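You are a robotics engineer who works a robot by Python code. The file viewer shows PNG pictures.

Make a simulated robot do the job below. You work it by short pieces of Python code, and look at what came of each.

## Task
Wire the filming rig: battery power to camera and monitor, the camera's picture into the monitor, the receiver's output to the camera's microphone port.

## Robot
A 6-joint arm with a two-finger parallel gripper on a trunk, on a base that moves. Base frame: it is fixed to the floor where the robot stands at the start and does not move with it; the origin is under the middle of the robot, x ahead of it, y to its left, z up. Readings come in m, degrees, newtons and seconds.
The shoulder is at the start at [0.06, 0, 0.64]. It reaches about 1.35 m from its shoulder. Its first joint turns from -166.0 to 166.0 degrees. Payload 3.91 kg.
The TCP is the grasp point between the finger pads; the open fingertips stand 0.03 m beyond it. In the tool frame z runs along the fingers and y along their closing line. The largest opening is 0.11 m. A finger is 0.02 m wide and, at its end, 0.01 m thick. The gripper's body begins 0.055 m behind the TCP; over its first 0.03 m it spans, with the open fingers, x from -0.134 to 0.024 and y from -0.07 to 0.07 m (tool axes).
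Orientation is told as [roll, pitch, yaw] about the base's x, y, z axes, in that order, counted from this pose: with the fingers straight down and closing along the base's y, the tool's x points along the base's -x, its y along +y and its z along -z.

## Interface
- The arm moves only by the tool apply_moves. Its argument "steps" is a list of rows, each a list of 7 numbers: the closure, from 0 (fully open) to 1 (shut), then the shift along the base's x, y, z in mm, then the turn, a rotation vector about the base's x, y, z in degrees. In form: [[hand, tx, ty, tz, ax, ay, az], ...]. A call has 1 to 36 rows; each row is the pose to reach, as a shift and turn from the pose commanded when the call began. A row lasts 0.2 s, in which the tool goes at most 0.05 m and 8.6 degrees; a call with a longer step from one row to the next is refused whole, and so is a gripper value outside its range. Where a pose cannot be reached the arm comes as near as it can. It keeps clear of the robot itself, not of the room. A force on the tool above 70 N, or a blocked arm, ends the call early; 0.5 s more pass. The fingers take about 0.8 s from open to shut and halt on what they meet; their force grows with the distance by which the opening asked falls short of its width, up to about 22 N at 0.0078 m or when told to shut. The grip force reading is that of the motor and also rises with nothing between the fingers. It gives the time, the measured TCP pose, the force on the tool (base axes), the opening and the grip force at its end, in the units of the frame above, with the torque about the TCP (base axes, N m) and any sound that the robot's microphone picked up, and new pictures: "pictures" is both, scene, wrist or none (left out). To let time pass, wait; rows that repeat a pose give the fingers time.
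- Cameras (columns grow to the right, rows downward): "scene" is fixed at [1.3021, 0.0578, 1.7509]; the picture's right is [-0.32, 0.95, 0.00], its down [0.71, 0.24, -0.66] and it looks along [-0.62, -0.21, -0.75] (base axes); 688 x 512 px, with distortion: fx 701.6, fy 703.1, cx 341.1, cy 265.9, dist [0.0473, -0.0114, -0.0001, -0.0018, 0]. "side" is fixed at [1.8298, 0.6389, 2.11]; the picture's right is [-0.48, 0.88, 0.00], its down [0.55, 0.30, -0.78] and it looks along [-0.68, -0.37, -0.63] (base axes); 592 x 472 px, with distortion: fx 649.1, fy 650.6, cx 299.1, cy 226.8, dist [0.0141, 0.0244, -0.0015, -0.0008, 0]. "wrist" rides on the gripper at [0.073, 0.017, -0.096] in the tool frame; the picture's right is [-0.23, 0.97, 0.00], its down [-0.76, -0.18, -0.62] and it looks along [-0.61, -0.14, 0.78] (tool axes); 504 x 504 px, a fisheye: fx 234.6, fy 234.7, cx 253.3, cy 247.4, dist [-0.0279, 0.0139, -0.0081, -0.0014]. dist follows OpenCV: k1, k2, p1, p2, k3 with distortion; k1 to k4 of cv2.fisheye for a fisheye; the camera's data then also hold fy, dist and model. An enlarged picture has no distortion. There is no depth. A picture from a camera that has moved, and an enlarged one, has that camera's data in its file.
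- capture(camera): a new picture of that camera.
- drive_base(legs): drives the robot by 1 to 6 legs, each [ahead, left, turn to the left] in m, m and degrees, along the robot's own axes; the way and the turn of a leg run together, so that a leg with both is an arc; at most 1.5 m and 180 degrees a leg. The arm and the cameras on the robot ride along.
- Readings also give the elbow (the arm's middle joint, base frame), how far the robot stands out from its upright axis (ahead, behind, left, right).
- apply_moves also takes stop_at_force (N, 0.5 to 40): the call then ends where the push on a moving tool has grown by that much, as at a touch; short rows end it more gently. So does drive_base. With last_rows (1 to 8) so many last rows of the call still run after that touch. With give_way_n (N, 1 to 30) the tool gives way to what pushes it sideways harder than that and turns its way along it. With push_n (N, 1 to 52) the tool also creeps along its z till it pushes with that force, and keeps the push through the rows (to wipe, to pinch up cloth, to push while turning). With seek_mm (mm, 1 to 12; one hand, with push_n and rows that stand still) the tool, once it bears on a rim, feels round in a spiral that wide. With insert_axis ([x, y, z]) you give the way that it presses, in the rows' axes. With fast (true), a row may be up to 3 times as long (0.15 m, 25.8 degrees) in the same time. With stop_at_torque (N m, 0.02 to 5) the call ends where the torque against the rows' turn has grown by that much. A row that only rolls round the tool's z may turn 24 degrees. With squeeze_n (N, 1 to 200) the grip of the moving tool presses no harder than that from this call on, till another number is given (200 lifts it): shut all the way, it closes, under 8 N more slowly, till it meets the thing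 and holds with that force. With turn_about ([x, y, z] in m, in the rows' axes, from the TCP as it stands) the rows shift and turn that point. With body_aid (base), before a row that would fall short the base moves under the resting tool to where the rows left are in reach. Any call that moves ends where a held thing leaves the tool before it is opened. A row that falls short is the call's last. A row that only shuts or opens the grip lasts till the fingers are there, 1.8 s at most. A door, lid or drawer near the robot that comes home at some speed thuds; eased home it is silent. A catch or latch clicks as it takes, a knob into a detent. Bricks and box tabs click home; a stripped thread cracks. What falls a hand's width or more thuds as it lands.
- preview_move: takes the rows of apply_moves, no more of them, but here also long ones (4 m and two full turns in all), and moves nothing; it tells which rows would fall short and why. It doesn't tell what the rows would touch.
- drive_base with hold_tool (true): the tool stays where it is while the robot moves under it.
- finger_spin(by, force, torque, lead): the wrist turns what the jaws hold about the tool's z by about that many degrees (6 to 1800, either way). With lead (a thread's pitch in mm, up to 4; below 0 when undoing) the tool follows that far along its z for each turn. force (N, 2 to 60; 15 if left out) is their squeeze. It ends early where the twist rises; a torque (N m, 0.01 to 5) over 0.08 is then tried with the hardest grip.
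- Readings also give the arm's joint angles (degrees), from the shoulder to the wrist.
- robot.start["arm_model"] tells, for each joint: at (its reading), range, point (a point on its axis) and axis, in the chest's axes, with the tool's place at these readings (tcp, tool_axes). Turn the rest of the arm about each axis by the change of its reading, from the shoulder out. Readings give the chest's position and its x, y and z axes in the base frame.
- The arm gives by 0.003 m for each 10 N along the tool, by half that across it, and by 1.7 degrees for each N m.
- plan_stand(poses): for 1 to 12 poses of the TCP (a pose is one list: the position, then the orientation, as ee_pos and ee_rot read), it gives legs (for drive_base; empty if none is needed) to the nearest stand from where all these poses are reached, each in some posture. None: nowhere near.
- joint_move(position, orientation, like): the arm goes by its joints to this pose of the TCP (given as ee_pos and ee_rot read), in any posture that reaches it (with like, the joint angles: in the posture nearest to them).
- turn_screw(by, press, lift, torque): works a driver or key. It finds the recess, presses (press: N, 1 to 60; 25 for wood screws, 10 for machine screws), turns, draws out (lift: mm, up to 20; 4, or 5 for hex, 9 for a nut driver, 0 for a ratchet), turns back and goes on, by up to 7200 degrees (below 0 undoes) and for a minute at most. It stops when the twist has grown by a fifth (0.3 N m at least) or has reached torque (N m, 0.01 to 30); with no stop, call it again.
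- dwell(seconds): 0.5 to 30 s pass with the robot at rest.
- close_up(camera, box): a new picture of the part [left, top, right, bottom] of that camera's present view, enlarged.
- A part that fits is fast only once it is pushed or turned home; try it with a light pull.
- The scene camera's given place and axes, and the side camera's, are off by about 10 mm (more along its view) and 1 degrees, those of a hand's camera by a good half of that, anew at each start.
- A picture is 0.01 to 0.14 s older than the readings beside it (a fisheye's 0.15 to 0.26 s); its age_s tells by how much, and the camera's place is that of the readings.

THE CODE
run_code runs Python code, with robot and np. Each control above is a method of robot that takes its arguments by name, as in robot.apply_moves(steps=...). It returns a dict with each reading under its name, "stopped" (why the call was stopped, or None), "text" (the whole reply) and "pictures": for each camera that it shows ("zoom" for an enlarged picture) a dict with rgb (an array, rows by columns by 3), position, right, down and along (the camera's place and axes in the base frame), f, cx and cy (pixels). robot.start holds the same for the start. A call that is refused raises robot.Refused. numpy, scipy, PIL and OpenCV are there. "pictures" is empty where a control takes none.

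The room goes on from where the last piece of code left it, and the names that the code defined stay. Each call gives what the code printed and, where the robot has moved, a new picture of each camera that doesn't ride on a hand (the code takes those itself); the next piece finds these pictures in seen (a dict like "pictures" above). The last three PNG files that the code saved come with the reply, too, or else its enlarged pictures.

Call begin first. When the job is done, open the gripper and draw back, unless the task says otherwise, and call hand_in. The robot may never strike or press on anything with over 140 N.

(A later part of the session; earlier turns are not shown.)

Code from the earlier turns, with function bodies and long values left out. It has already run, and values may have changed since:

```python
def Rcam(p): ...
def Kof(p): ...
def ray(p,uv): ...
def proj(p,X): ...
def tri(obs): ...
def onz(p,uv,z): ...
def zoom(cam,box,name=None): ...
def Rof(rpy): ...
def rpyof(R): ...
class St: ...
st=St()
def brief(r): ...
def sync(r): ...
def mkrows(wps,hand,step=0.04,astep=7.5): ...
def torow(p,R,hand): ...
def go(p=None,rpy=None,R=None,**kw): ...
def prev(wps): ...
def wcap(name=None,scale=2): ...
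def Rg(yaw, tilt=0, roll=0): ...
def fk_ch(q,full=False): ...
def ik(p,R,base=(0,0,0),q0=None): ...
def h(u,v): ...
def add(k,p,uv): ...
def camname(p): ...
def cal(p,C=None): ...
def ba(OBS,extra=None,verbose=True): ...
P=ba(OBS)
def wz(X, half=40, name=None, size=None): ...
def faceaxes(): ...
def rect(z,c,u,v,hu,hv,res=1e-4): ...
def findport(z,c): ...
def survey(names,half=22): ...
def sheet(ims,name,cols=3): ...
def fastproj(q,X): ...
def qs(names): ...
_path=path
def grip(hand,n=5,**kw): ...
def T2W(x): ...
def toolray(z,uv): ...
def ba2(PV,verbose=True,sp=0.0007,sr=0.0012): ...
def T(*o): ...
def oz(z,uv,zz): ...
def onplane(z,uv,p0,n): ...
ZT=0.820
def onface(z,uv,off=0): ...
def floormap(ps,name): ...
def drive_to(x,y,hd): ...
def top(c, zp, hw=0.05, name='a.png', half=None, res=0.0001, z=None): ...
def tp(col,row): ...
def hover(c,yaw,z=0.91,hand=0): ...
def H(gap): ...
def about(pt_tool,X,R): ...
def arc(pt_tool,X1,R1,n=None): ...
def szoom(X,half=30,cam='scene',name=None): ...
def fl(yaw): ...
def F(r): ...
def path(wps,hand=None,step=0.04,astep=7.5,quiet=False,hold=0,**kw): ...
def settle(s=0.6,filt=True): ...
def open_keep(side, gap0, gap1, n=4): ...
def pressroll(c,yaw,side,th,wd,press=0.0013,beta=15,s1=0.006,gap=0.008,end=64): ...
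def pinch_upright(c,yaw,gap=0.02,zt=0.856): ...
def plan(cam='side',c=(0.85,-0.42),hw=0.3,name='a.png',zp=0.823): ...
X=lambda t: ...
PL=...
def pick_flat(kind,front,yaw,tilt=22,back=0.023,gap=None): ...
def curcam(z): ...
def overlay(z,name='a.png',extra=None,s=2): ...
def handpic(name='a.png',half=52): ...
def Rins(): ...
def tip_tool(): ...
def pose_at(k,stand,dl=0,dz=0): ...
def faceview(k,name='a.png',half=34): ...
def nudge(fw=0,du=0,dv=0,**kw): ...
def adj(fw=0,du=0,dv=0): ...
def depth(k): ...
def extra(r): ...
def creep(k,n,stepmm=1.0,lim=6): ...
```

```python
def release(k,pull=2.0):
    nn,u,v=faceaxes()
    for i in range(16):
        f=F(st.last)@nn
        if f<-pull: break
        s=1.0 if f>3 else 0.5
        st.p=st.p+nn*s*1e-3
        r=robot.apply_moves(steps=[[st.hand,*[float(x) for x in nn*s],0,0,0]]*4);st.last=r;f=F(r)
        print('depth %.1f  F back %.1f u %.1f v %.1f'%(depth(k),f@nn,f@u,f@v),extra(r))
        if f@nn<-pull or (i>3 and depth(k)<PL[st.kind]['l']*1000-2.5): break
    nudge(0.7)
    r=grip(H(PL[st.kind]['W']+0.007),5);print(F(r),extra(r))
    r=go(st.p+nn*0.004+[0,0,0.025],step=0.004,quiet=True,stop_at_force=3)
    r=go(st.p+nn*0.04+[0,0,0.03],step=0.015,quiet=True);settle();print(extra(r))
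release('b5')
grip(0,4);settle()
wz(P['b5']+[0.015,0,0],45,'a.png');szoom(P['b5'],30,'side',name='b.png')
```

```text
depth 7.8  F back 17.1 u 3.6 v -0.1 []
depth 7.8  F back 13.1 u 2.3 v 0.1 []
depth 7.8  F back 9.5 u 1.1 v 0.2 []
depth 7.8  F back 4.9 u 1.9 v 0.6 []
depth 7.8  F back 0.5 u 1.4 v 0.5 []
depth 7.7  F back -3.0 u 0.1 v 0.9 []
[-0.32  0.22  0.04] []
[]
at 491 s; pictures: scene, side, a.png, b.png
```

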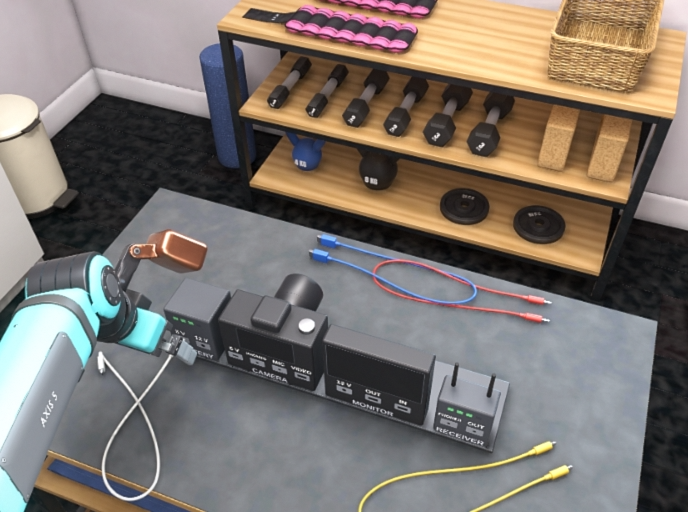

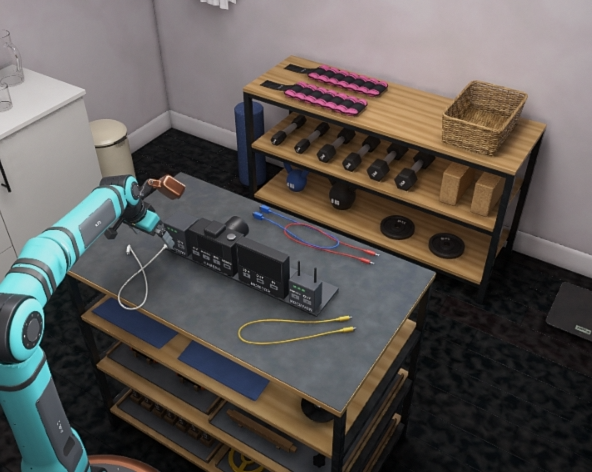

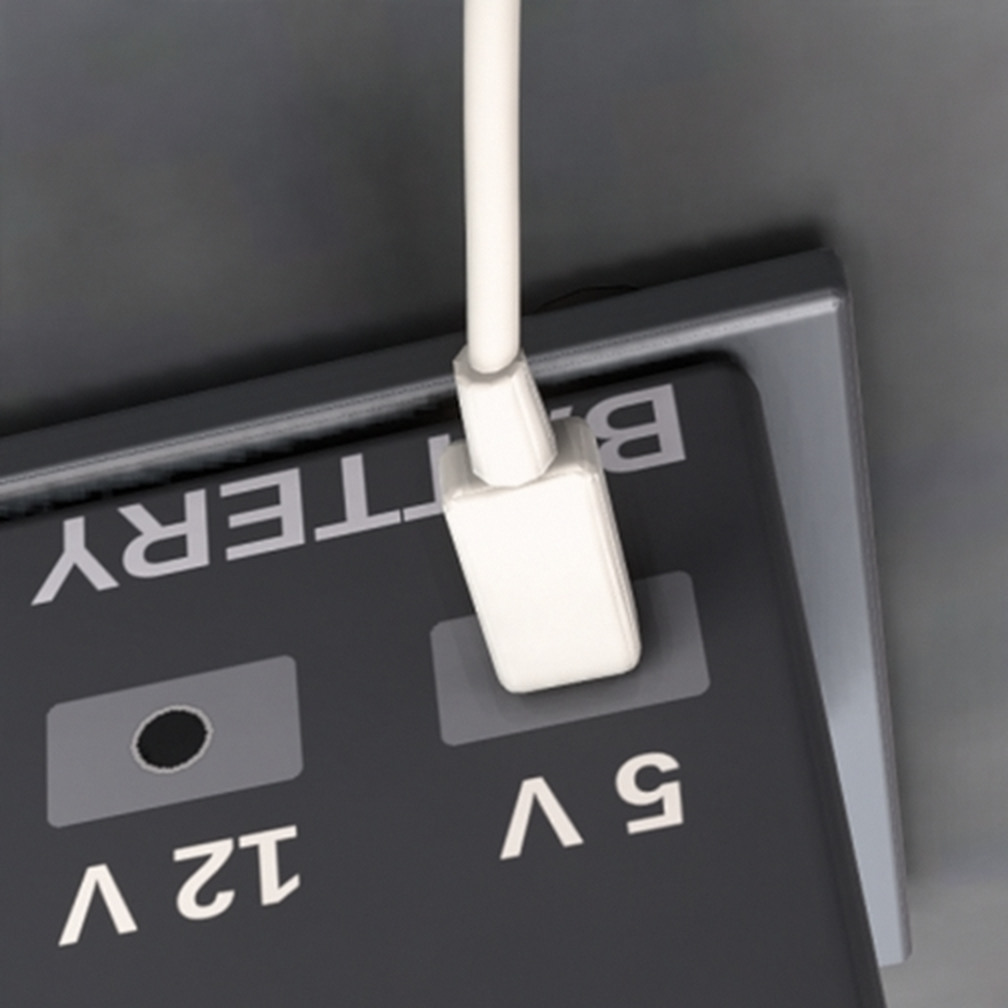

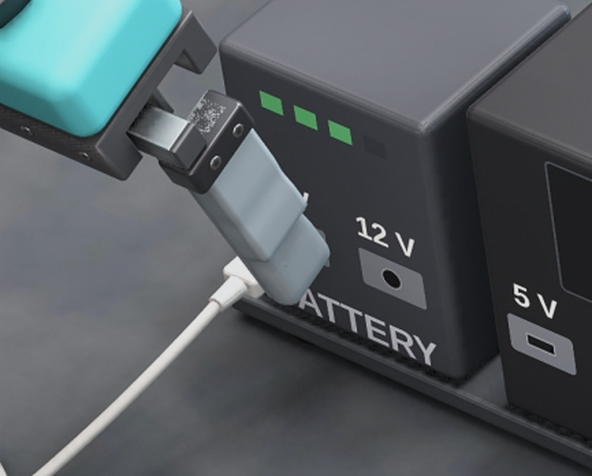

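```python
go([0.85,-0.48,0.98],R=Rg(200,10),quiet=True)
hover([0.81,-0.52],235,z=0.93)
top([0.815,-0.51],0.826)
```

```text
at 495 s; pictures: scene, side, a.png
```

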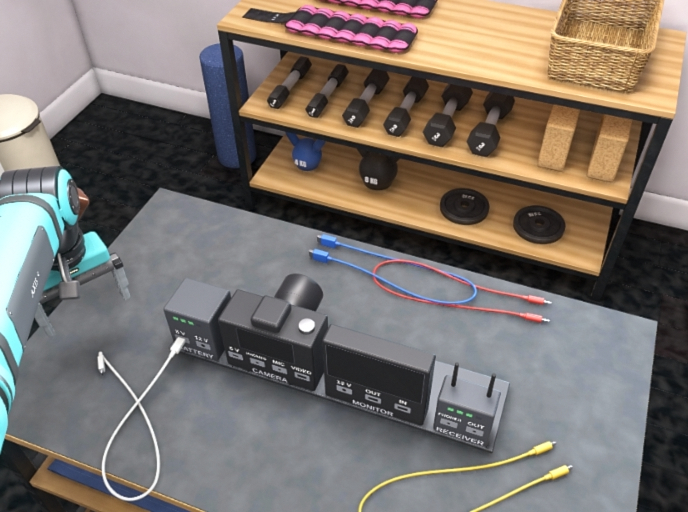

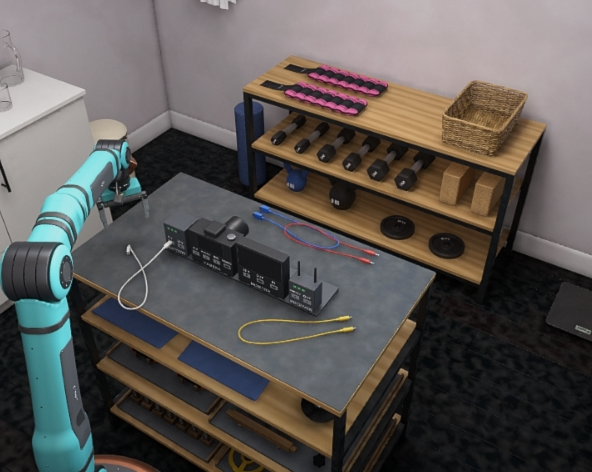

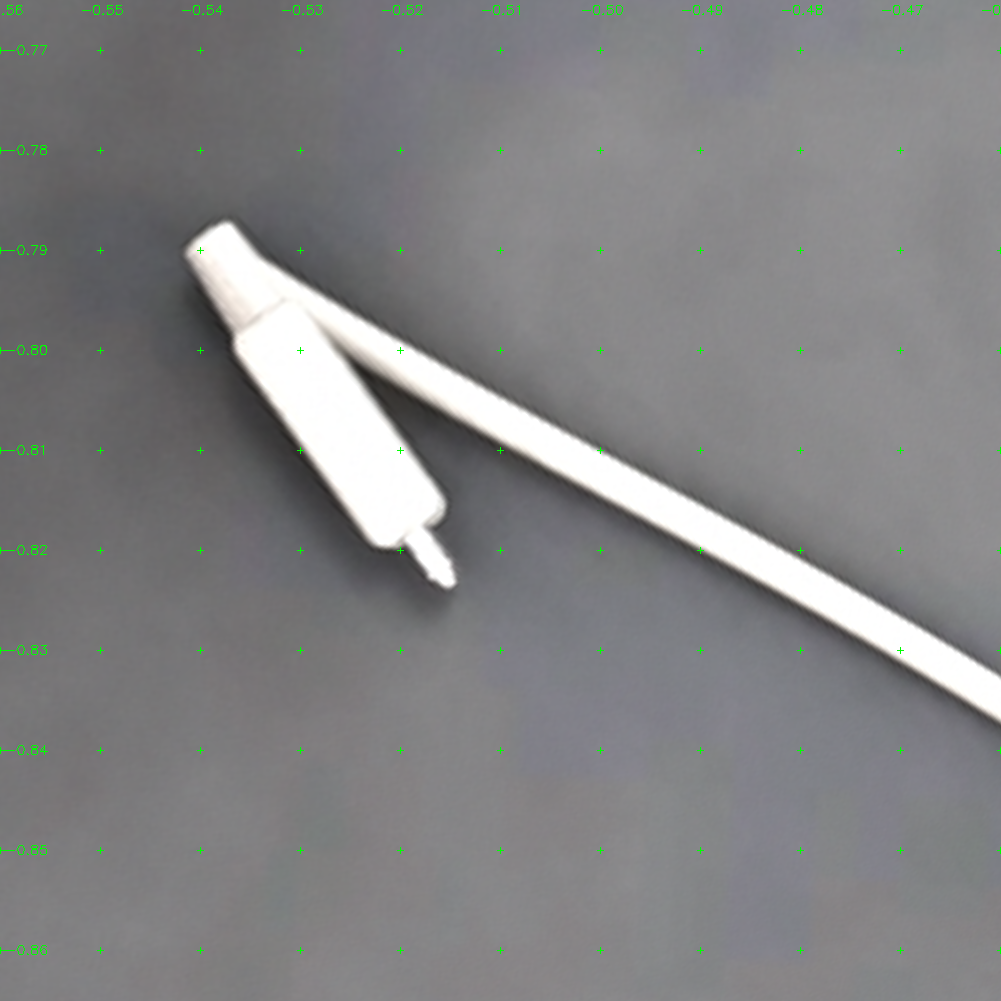

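```python
def pinch_cable(c,yaw,gap=0.013,sq=8):
    c=np.array([c[0],c[1],0.])
    go(c+[0,0,0.90],R=Rg(yaw,0),hand=H(gap),quiet=True);grip(H(gap),3);settle()
    go(c+[0,0,0.866],step=0.015,quiet=True);settle()
    r=_path([(c+[0,0,0.8505],st.R)],step=0.003,quiet=True,stop_at_force=2)
    r=grip(1.0,7,squeeze_n=sq);print('gap',r['finger_gap'],F(r))
path([([0.83,-0.52,1.0],Rg(200,0)),([0.83,-0.52,1.0],Rg(130,0)),([0.83,-0.51,1.0],Rg(61,0))],hand=H(0.013),quiet=True)
pinch_cable([0.8145,-0.4935],60.7)
go(st.p+[0.0,-0.01,0.07],step=0.006,quiet=True)
go([0.85,-0.55,0.92],step=0.006,quiet=True);settle(3)
Z=wz(T2W([0.04,0,0.05]),70,'a.png')
```

```text
gap 0.0034 [ 0.1  -0.12 -0.09]
at 517 s; pictures: scene, side, a.png
```

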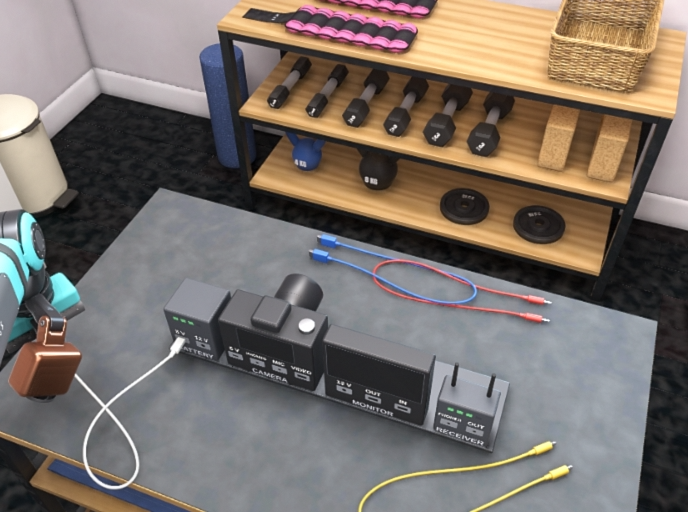

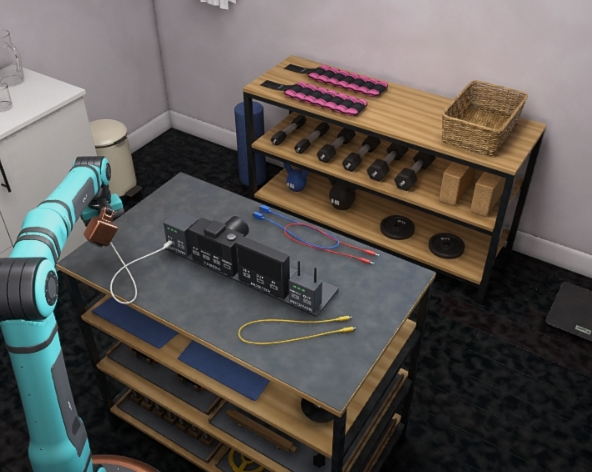

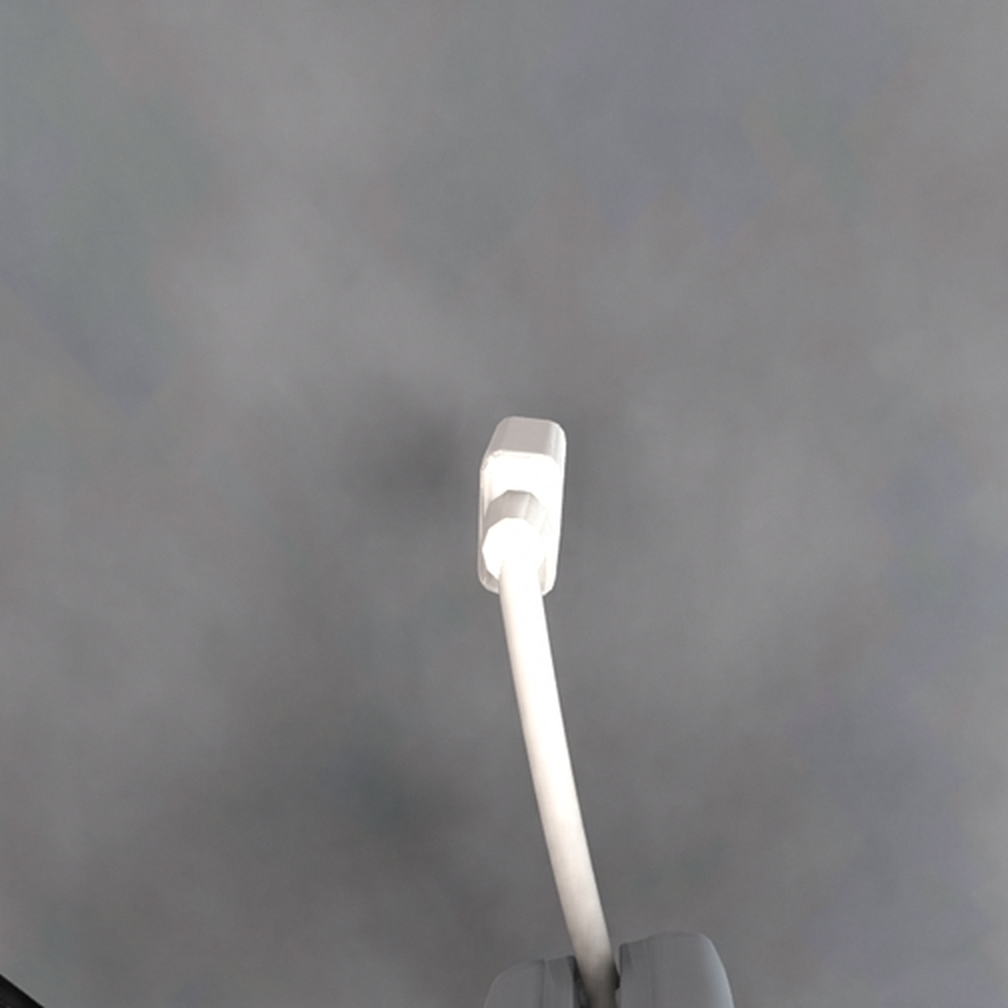

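```python
a=oz(Z,(483,470),0.868);b=oz(Z,(480,585),0.868);c2=oz(Z,(561,475),0.868)
wy=np.degrees(np.arctan2(*(b-a)[1::-1]));print(a,b,c2,wy,np.linalg.norm(c2-a),oz(Z,(513,548),0.878))
def laydown(dyaw,zj,L=0.043,zend=0.8515,view=(0.04,0,0.04)):
    # zj: how far the joint hangs under the fingertips
    d=np.array([np.cos(np.radians(dyaw)),np.sin(np.radians(dyaw)),0]);p0=st.p.copy();R=st.R
    X=lambda t: np.array([p0[0],p0[1],0.03+ZT+(L+zj)*np.cos(np.radians(t))+(zend-0.85)*np.sin(np.radians(t))])+d*L*np.sin(np.radians(t))*1.15
    path([(X(0)+[0,0,0.001],R)],step=0.004,quiet=True);settle(1);ims=[wz(T2W(view),75)['rgb']]
    for ts in((8,16,24,32,40),(48,56,64,72),(80,90)):
        path([(X(t),R) for t in ts],step=0.003,quiet=True,stop_at_force=3);settle();ims.append(wz(T2W(view),75)['rgb'])
    sheet(ims,'b.png',2)
laydown(wy-90,0.008)
```

```text
[ 0.8242 -0.5996  0.868 ] [ 0.8322 -0.5925  0.868 ] [ 0.8187 -0.594   0.868 ] 41.956264082808794 0.007891564869904267 [ 0.8252 -0.5937  0.878 ]
at 530 s; pictures: scene, side, b.png
```

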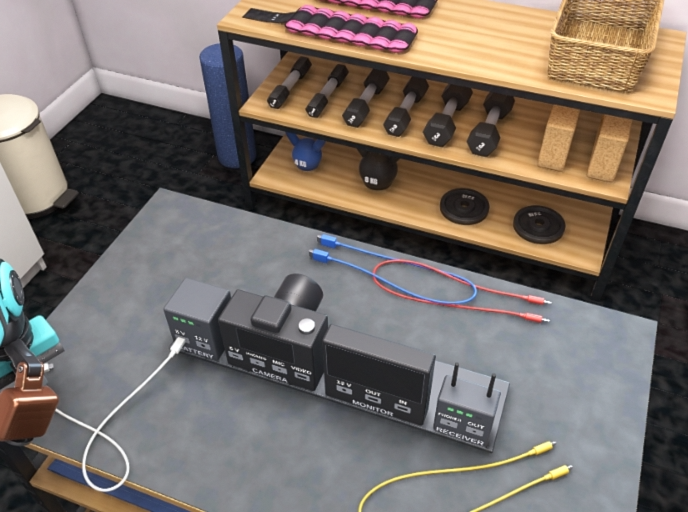

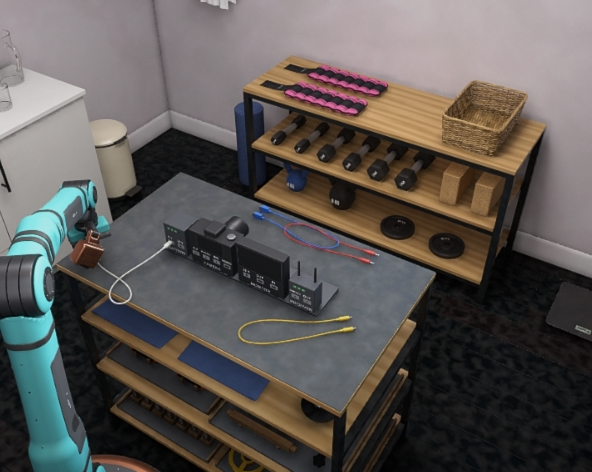

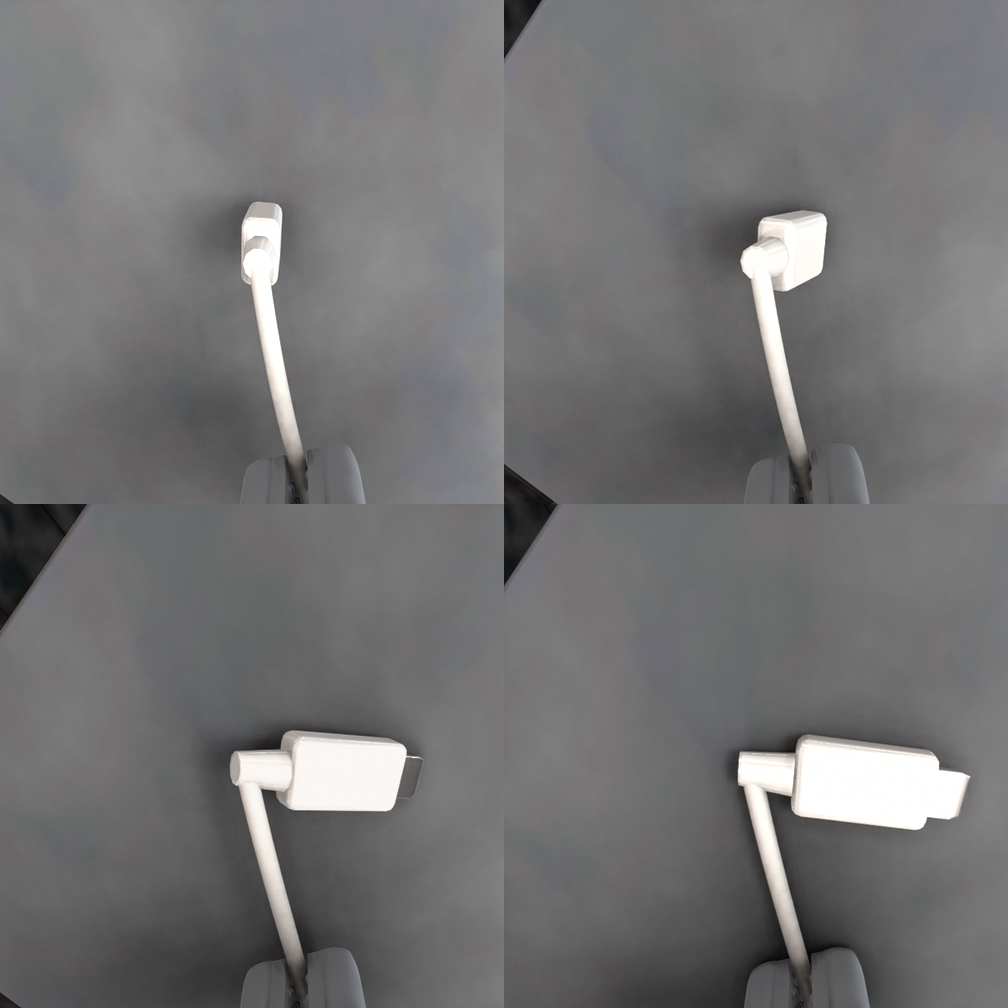

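```python
X=T2W([0.05,0.022,0.03]);print(X)
grip(H(0.012),4);settle(1)
go(st.p+[0,0,0.05],step=0.008,quiet=True)
go([0.86,-0.60,0.96],R=Rg(100,0),quiet=True)
hover(X,135,z=0.95)
top(X,0.828)
```

```text
[ 0.8401 -0.6186  0.8205]
at 538 s; pictures: scene, side, a.png
```

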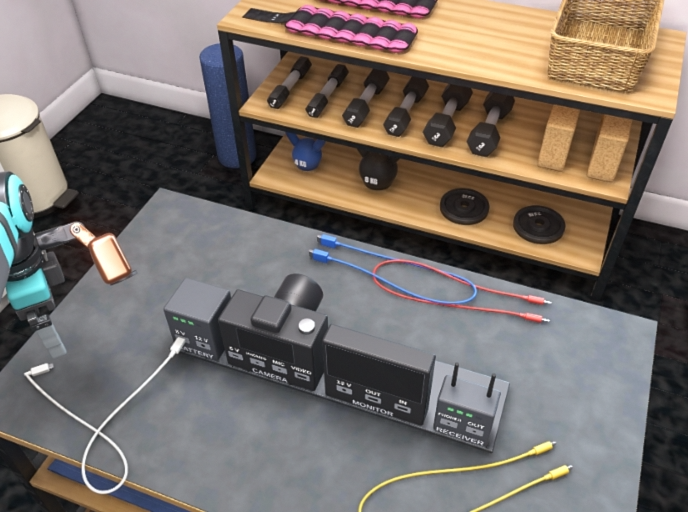

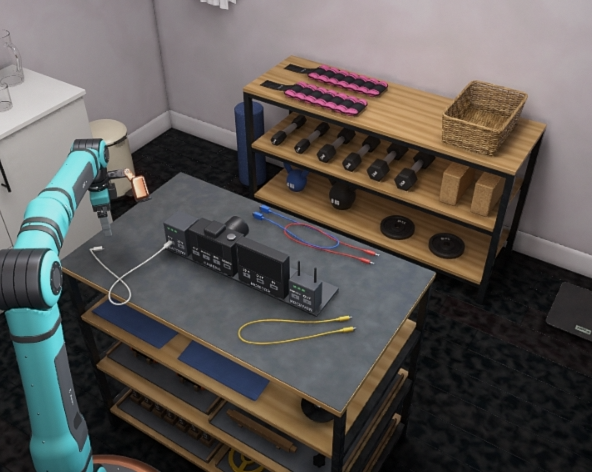

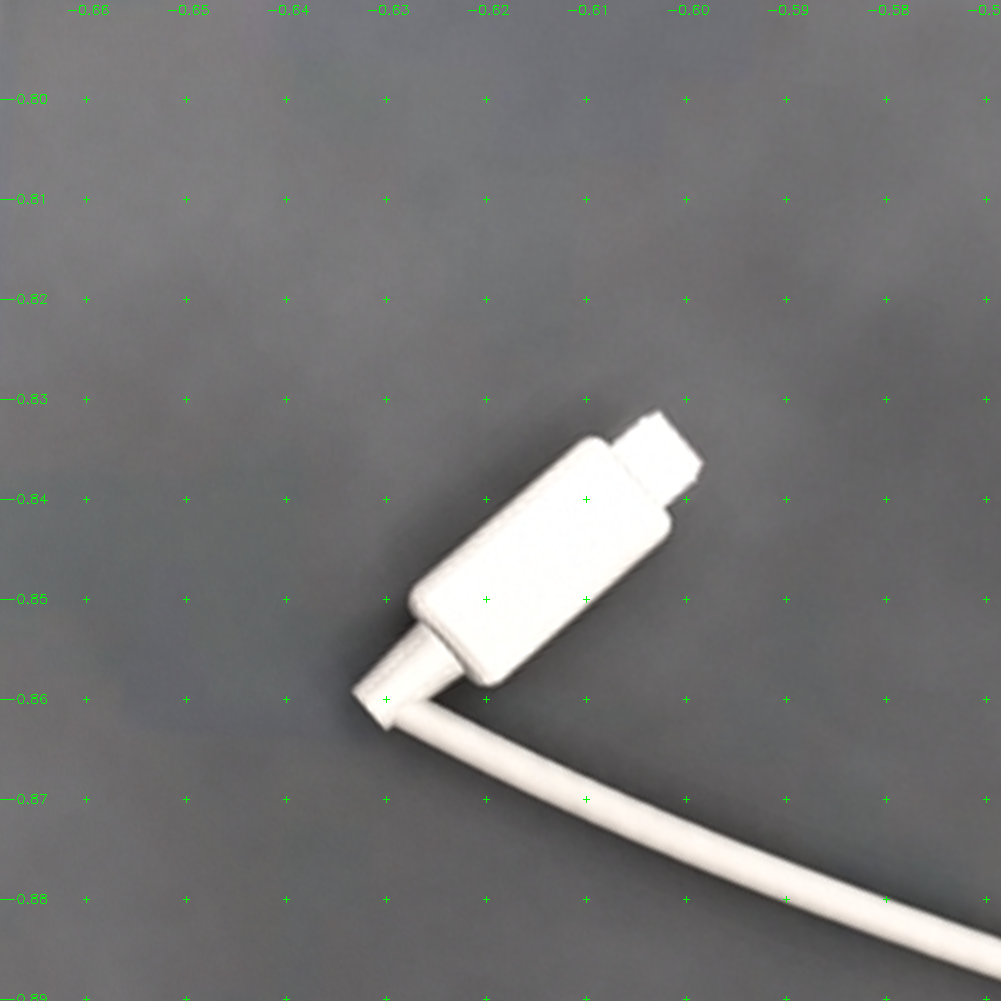

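```python
def ends(front,rear):
    a=tp(*front);b=tp(*rear);y=np.degrees(np.arctan2(a[1]-b[1],a[0]-b[0]))%360;print(a,y,np.linalg.norm(a-b));return a,y
a,y=ends((638,475),(443,647))
pick_flat('usb',a,y,back=0.022,gap=0.020)
go(st.p+[0,0,0.03],step=0.008,quiet=True);settle()
adj(0.4,-0.4,0.4)
HZ=handpic()
```

```text
[ 0.8376 -0.6048  0.828 ] 131.41394623925828 0.026001730711627605
pos [ 0.8541 -0.6225  0.8512] rot [-0.1, -22.3, 131.3] F [0.2, -0.6, 0.3] T [-0.04, 0.02, 0.04] gap 0.0205 ff 0.4 J [-44.7, 10.4, 0.0, 102.5, -24.0, 69.5, 100.7] stop: stopped in row 12: the force on the tool changed by as much as was asked; the commanded pose now lies on the row's line, as far along as the tool got
   > joints allow a turn about the tool's z of: [70.0, -270.0]
   > stopped in row 12: the force on the tool changed by as much as was asked; the commanded pose now lies on the row's line, as far along as the tool got
touch dz -0.00036158157116272793 [ 0.6  -0.68  1.09]
gap 0.0117 21.7 [0.01 0.08 0.1 ]
at 552 s; pictures: scene, side, a.png
```

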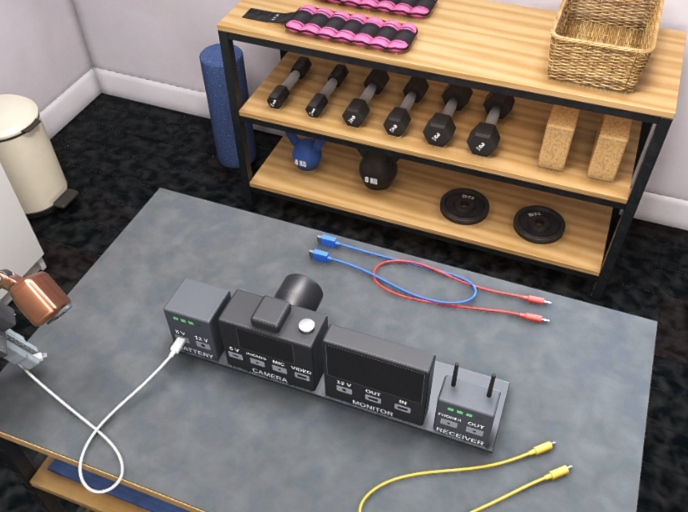

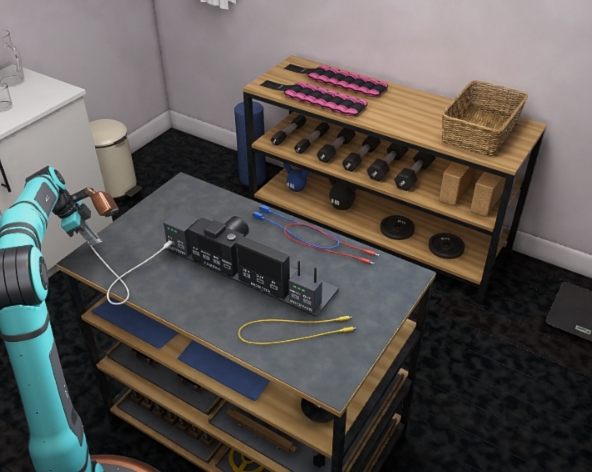

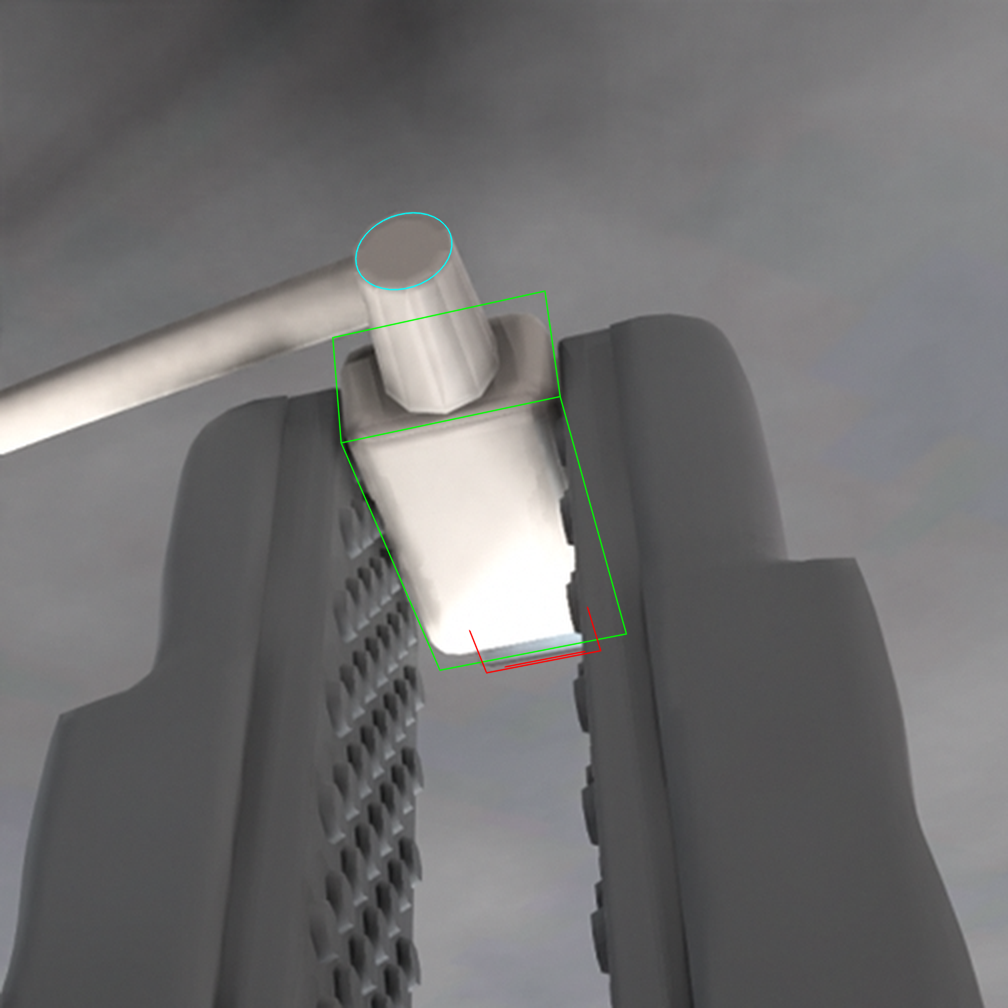

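```python
path([([0.88,-0.60,1.0],Rg(160,22)),([0.92,-0.55,1.15],Rg(178,22))],step=0.015,quiet=True,stop_at_force=3);settle(1)
a=szoom([0.9,-0.45,0.95],110,'side')['rgb']
path([([0.95,-0.45,1.27],Rg(178,22))],step=0.015,quiet=True,stop_at_force=3);r=settle(1);brief(r)
b=szoom([0.9,-0.45,1.0],110,'side')['rgb']
sheet([a,b],'a.png',2)
```

```text
pos [ 0.9498 -0.4512  1.2685] rot [0.2, -21.8, 177.7] F [-0.4, 0.9, 0.0] T [0.0, -0.01, 0.01] gap 0.0117 ff 22.3 J [-33.5, -10.3, 0.0, 80.5, -11.7, 91.3, 31.7] stop: None
   > mean force: [0.04, 0.17, -0.29]
at 574 s; pictures: scene, side, a.png
```

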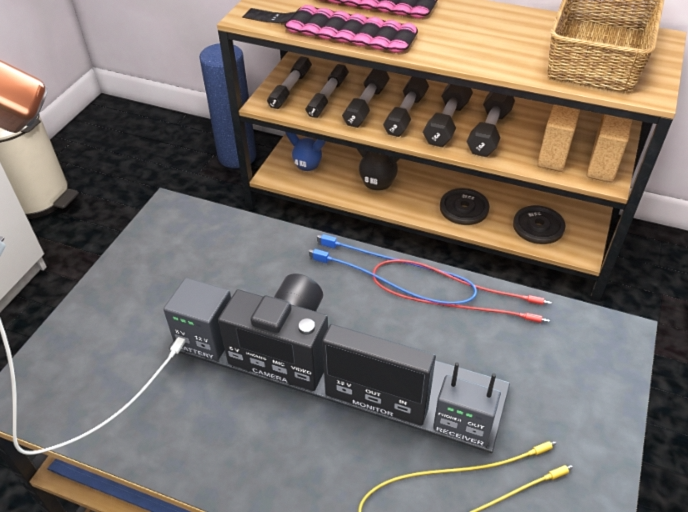

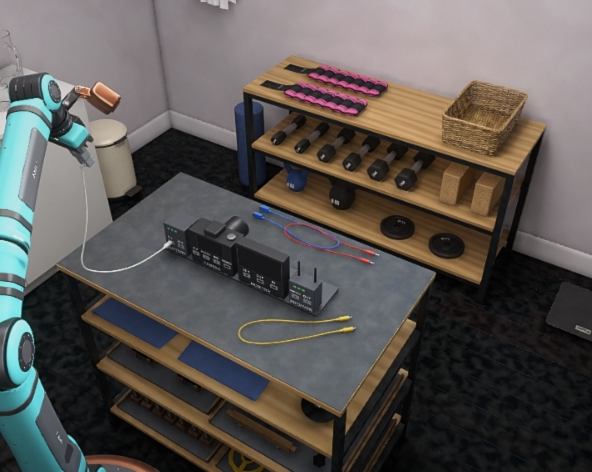

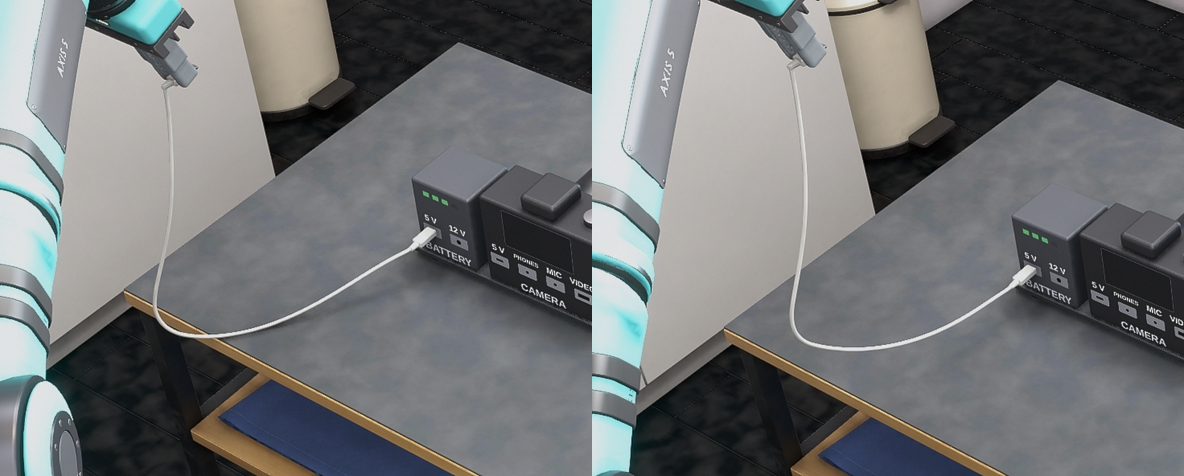

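```python
adj(-0.2,0,-0.2)
p,R=pose_at('c5',0.008,dl=0.001)
path([([0.92,-0.33,1.12],R),([0.86,-0.31,0.97],R),(p+[0.025,0,0.01],R)],step=0.02,quiet=True);settle()
r=path([(p,R)],step=0.004,quiet=True,stop_at_force=3);settle();settle()
faceview('c5');szoom(P['c5']+[0,0,0.04],50,'side',name='b.png')
```

```text
standoff mm 7.8 prior hole at [0.7 0.1]
at 583 s; pictures: scene, side, a.png, b.png
```

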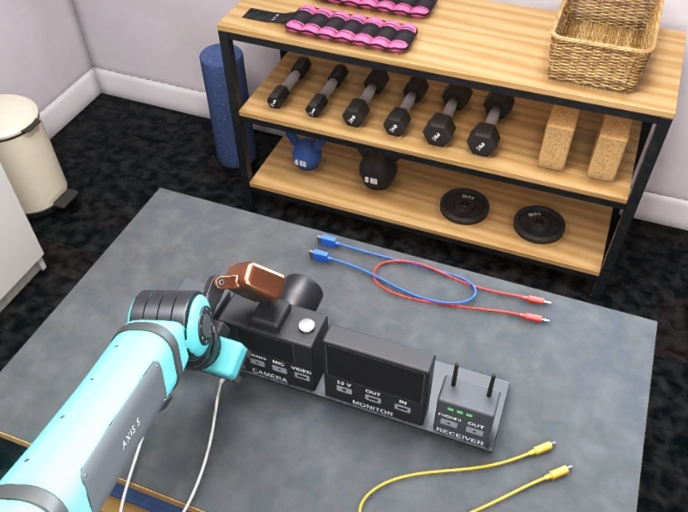

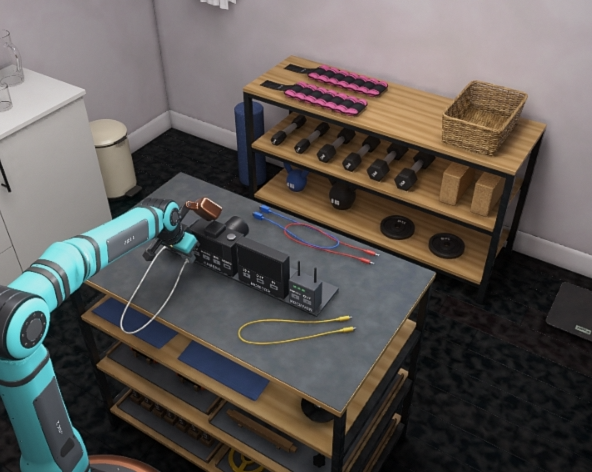

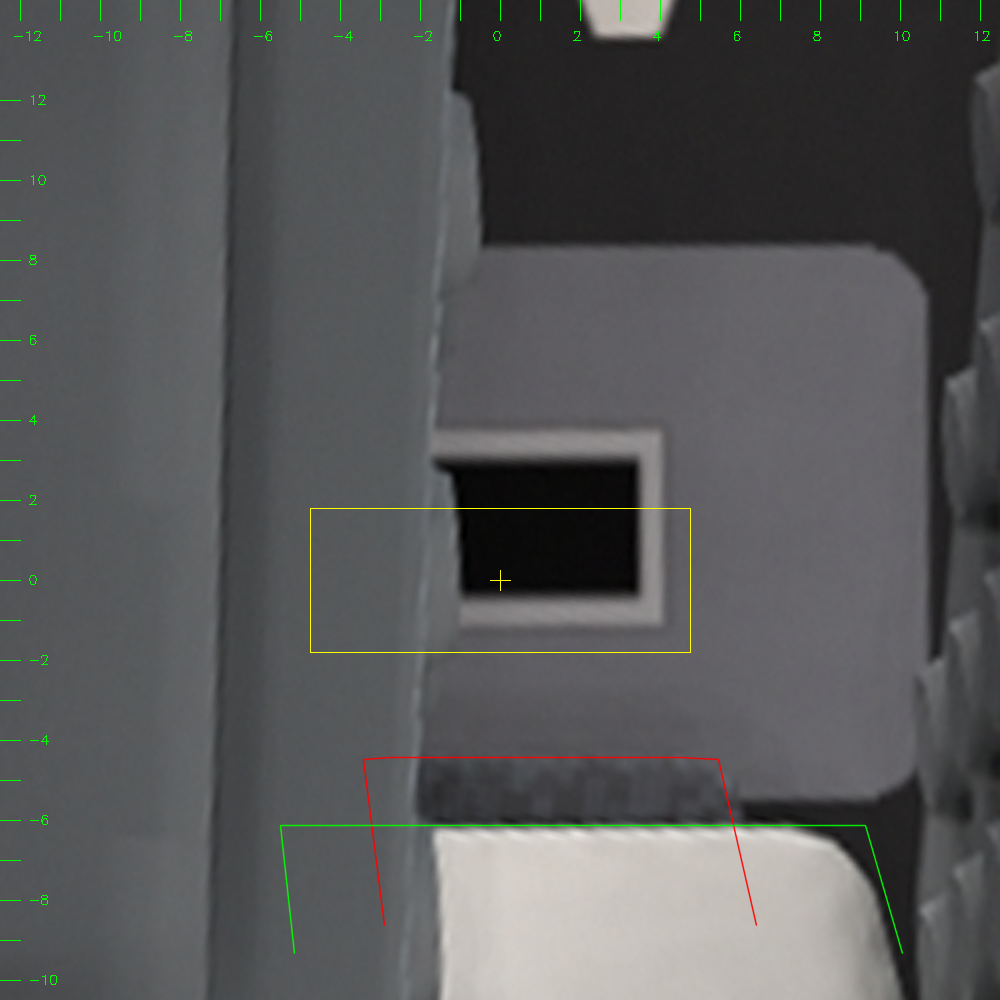

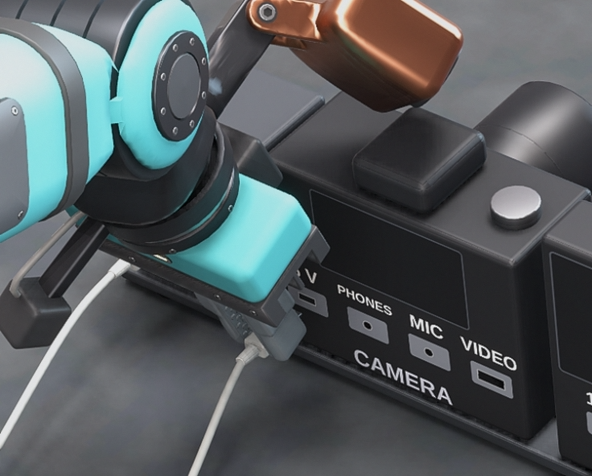

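```python
nudge(5,-1.35,1.1);settle()
faceview('c5')
```

```text
standoff mm 2.7 prior hole at [ 2.1 -1.2]
at 584 s; pictures: scene, side, a.png
```

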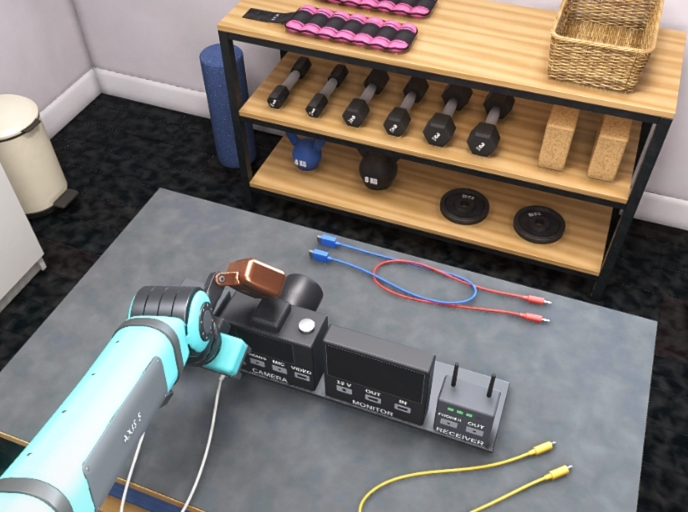

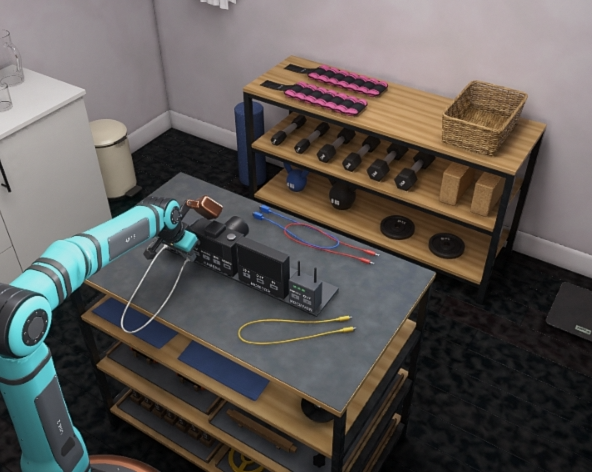

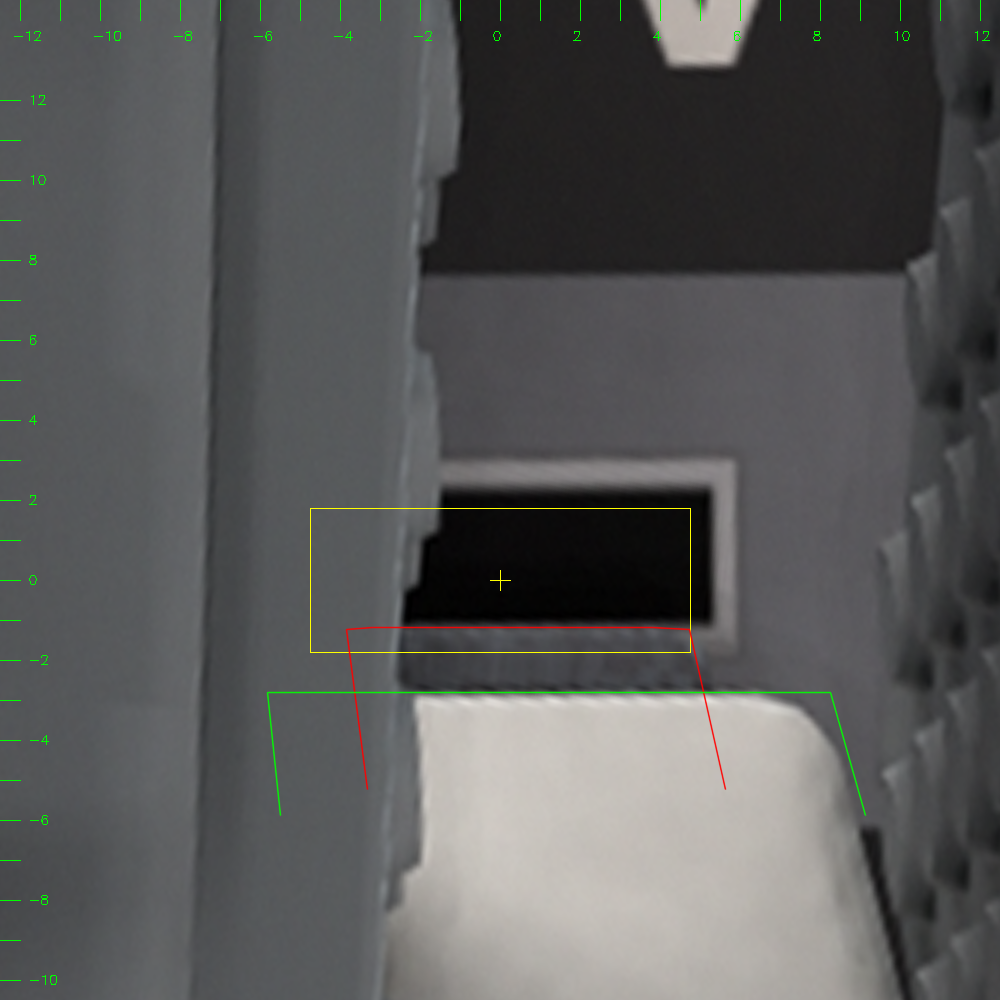

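```python
nudge(0,0.5,0.45)
creep('c5',10,lim=8)
faceview('c5')
```

```text
depth -0.4  F back 0.0 u -0.0 v -0.4 0.0117 []
depth -0.4  F back 0.2 u -0.5 v 0.0 0.0117 []
depth 0.1  F back 0.2 u -0.2 v -0.3 0.0117 []
depth 1.7  F back -0.0 u 0.0 v 0.4 0.0117 []
depth 1.6  F back -0.0 u -0.1 v 0.1 0.0117 []
depth 2.2  F back 1.1 u 0.5 v 0.1 0.0117 []
depth 2.2  F back 4.2 u -1.0 v 0.5 0.0117 []
depth 2.3  F back 7.8 u -0.6 v 0.3 0.0117 []
depth 2.4  F back 12.1 u 0.4 v 0.1 0.0117 []
standoff mm -4.5 prior hole at [ 1.5 -2.1]
at 593 s; pictures: scene, side, a.png
```

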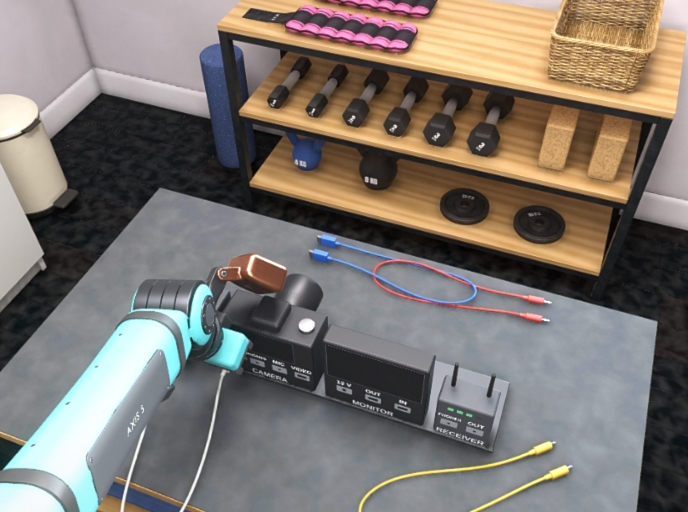

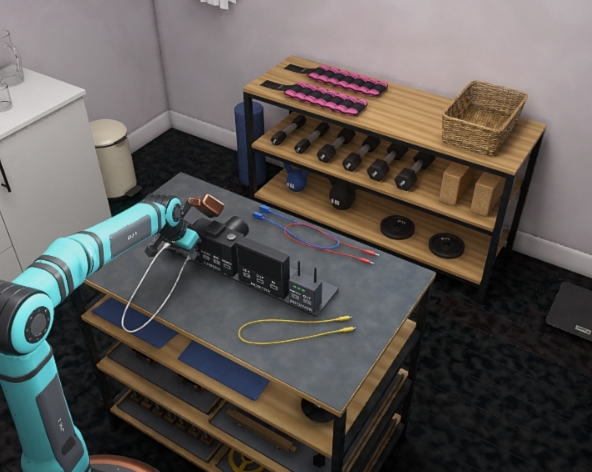

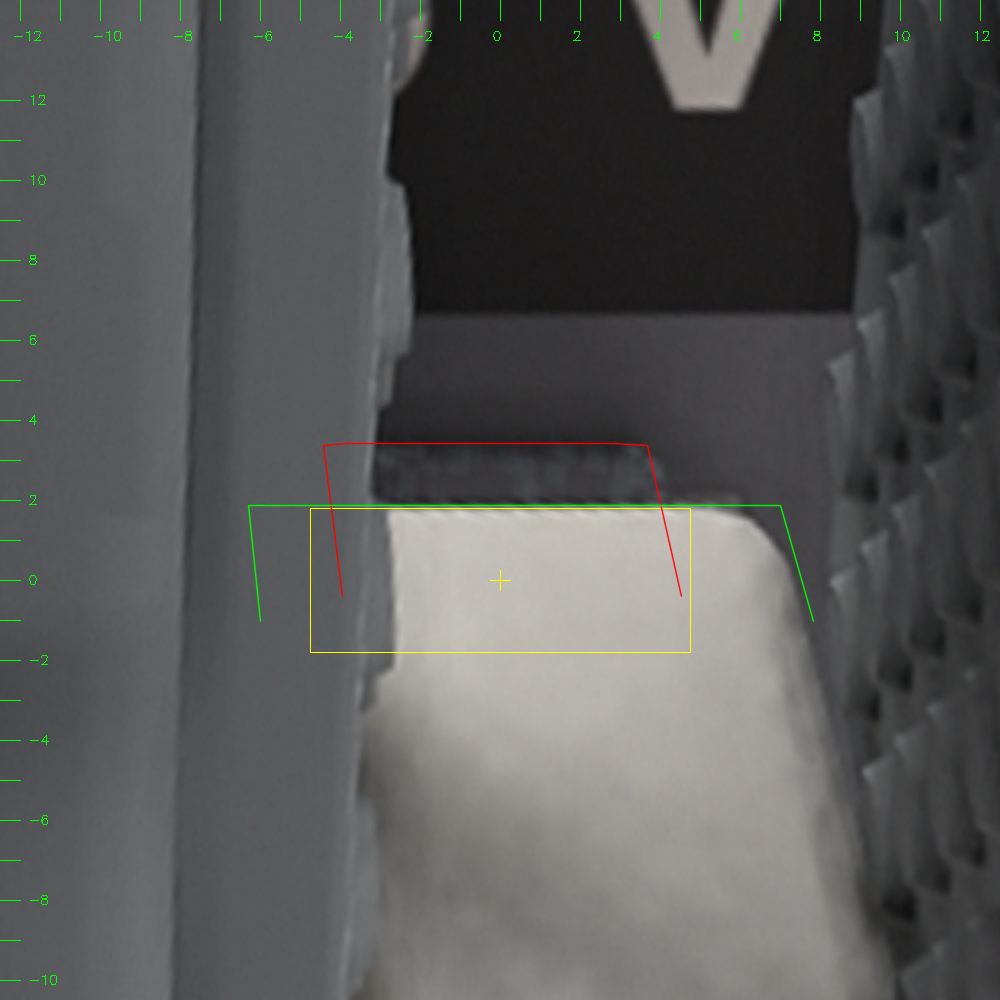

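```python
nudge(-6);settle(filt=False)
nudge(0,0,-2.0);settle(filt=False)
creep('c5',6,stepmm=0.6,lim=1.5)
settle(filt=False)
faceview('c5');print(st.p,st.last['ee_pos'],st.last['ee_rot'],rpyof(st.R))
```

```text
depth -0.6  F back 0.1 u -0.1 v 0.2 0.0117 []
depth -0.6  F back 0.2 u -0.1 v -0.6 0.0117 []
depth 1.6  F back 0.0 u -0.3 v -1.0 0.0117 []
depth 1.6  F back 1.5 u -0.0 v -1.7 0.0117 []
standoff mm -2.2 prior hole at [2.2 0.9]
[ 0.7835 -0.3151  0.8936] [0.7843, -0.3163, 0.8925] [0.3, -21.6, 177.8] [  0.   -22.   177.85]
at 601 s; pictures: scene, side, a.png
```

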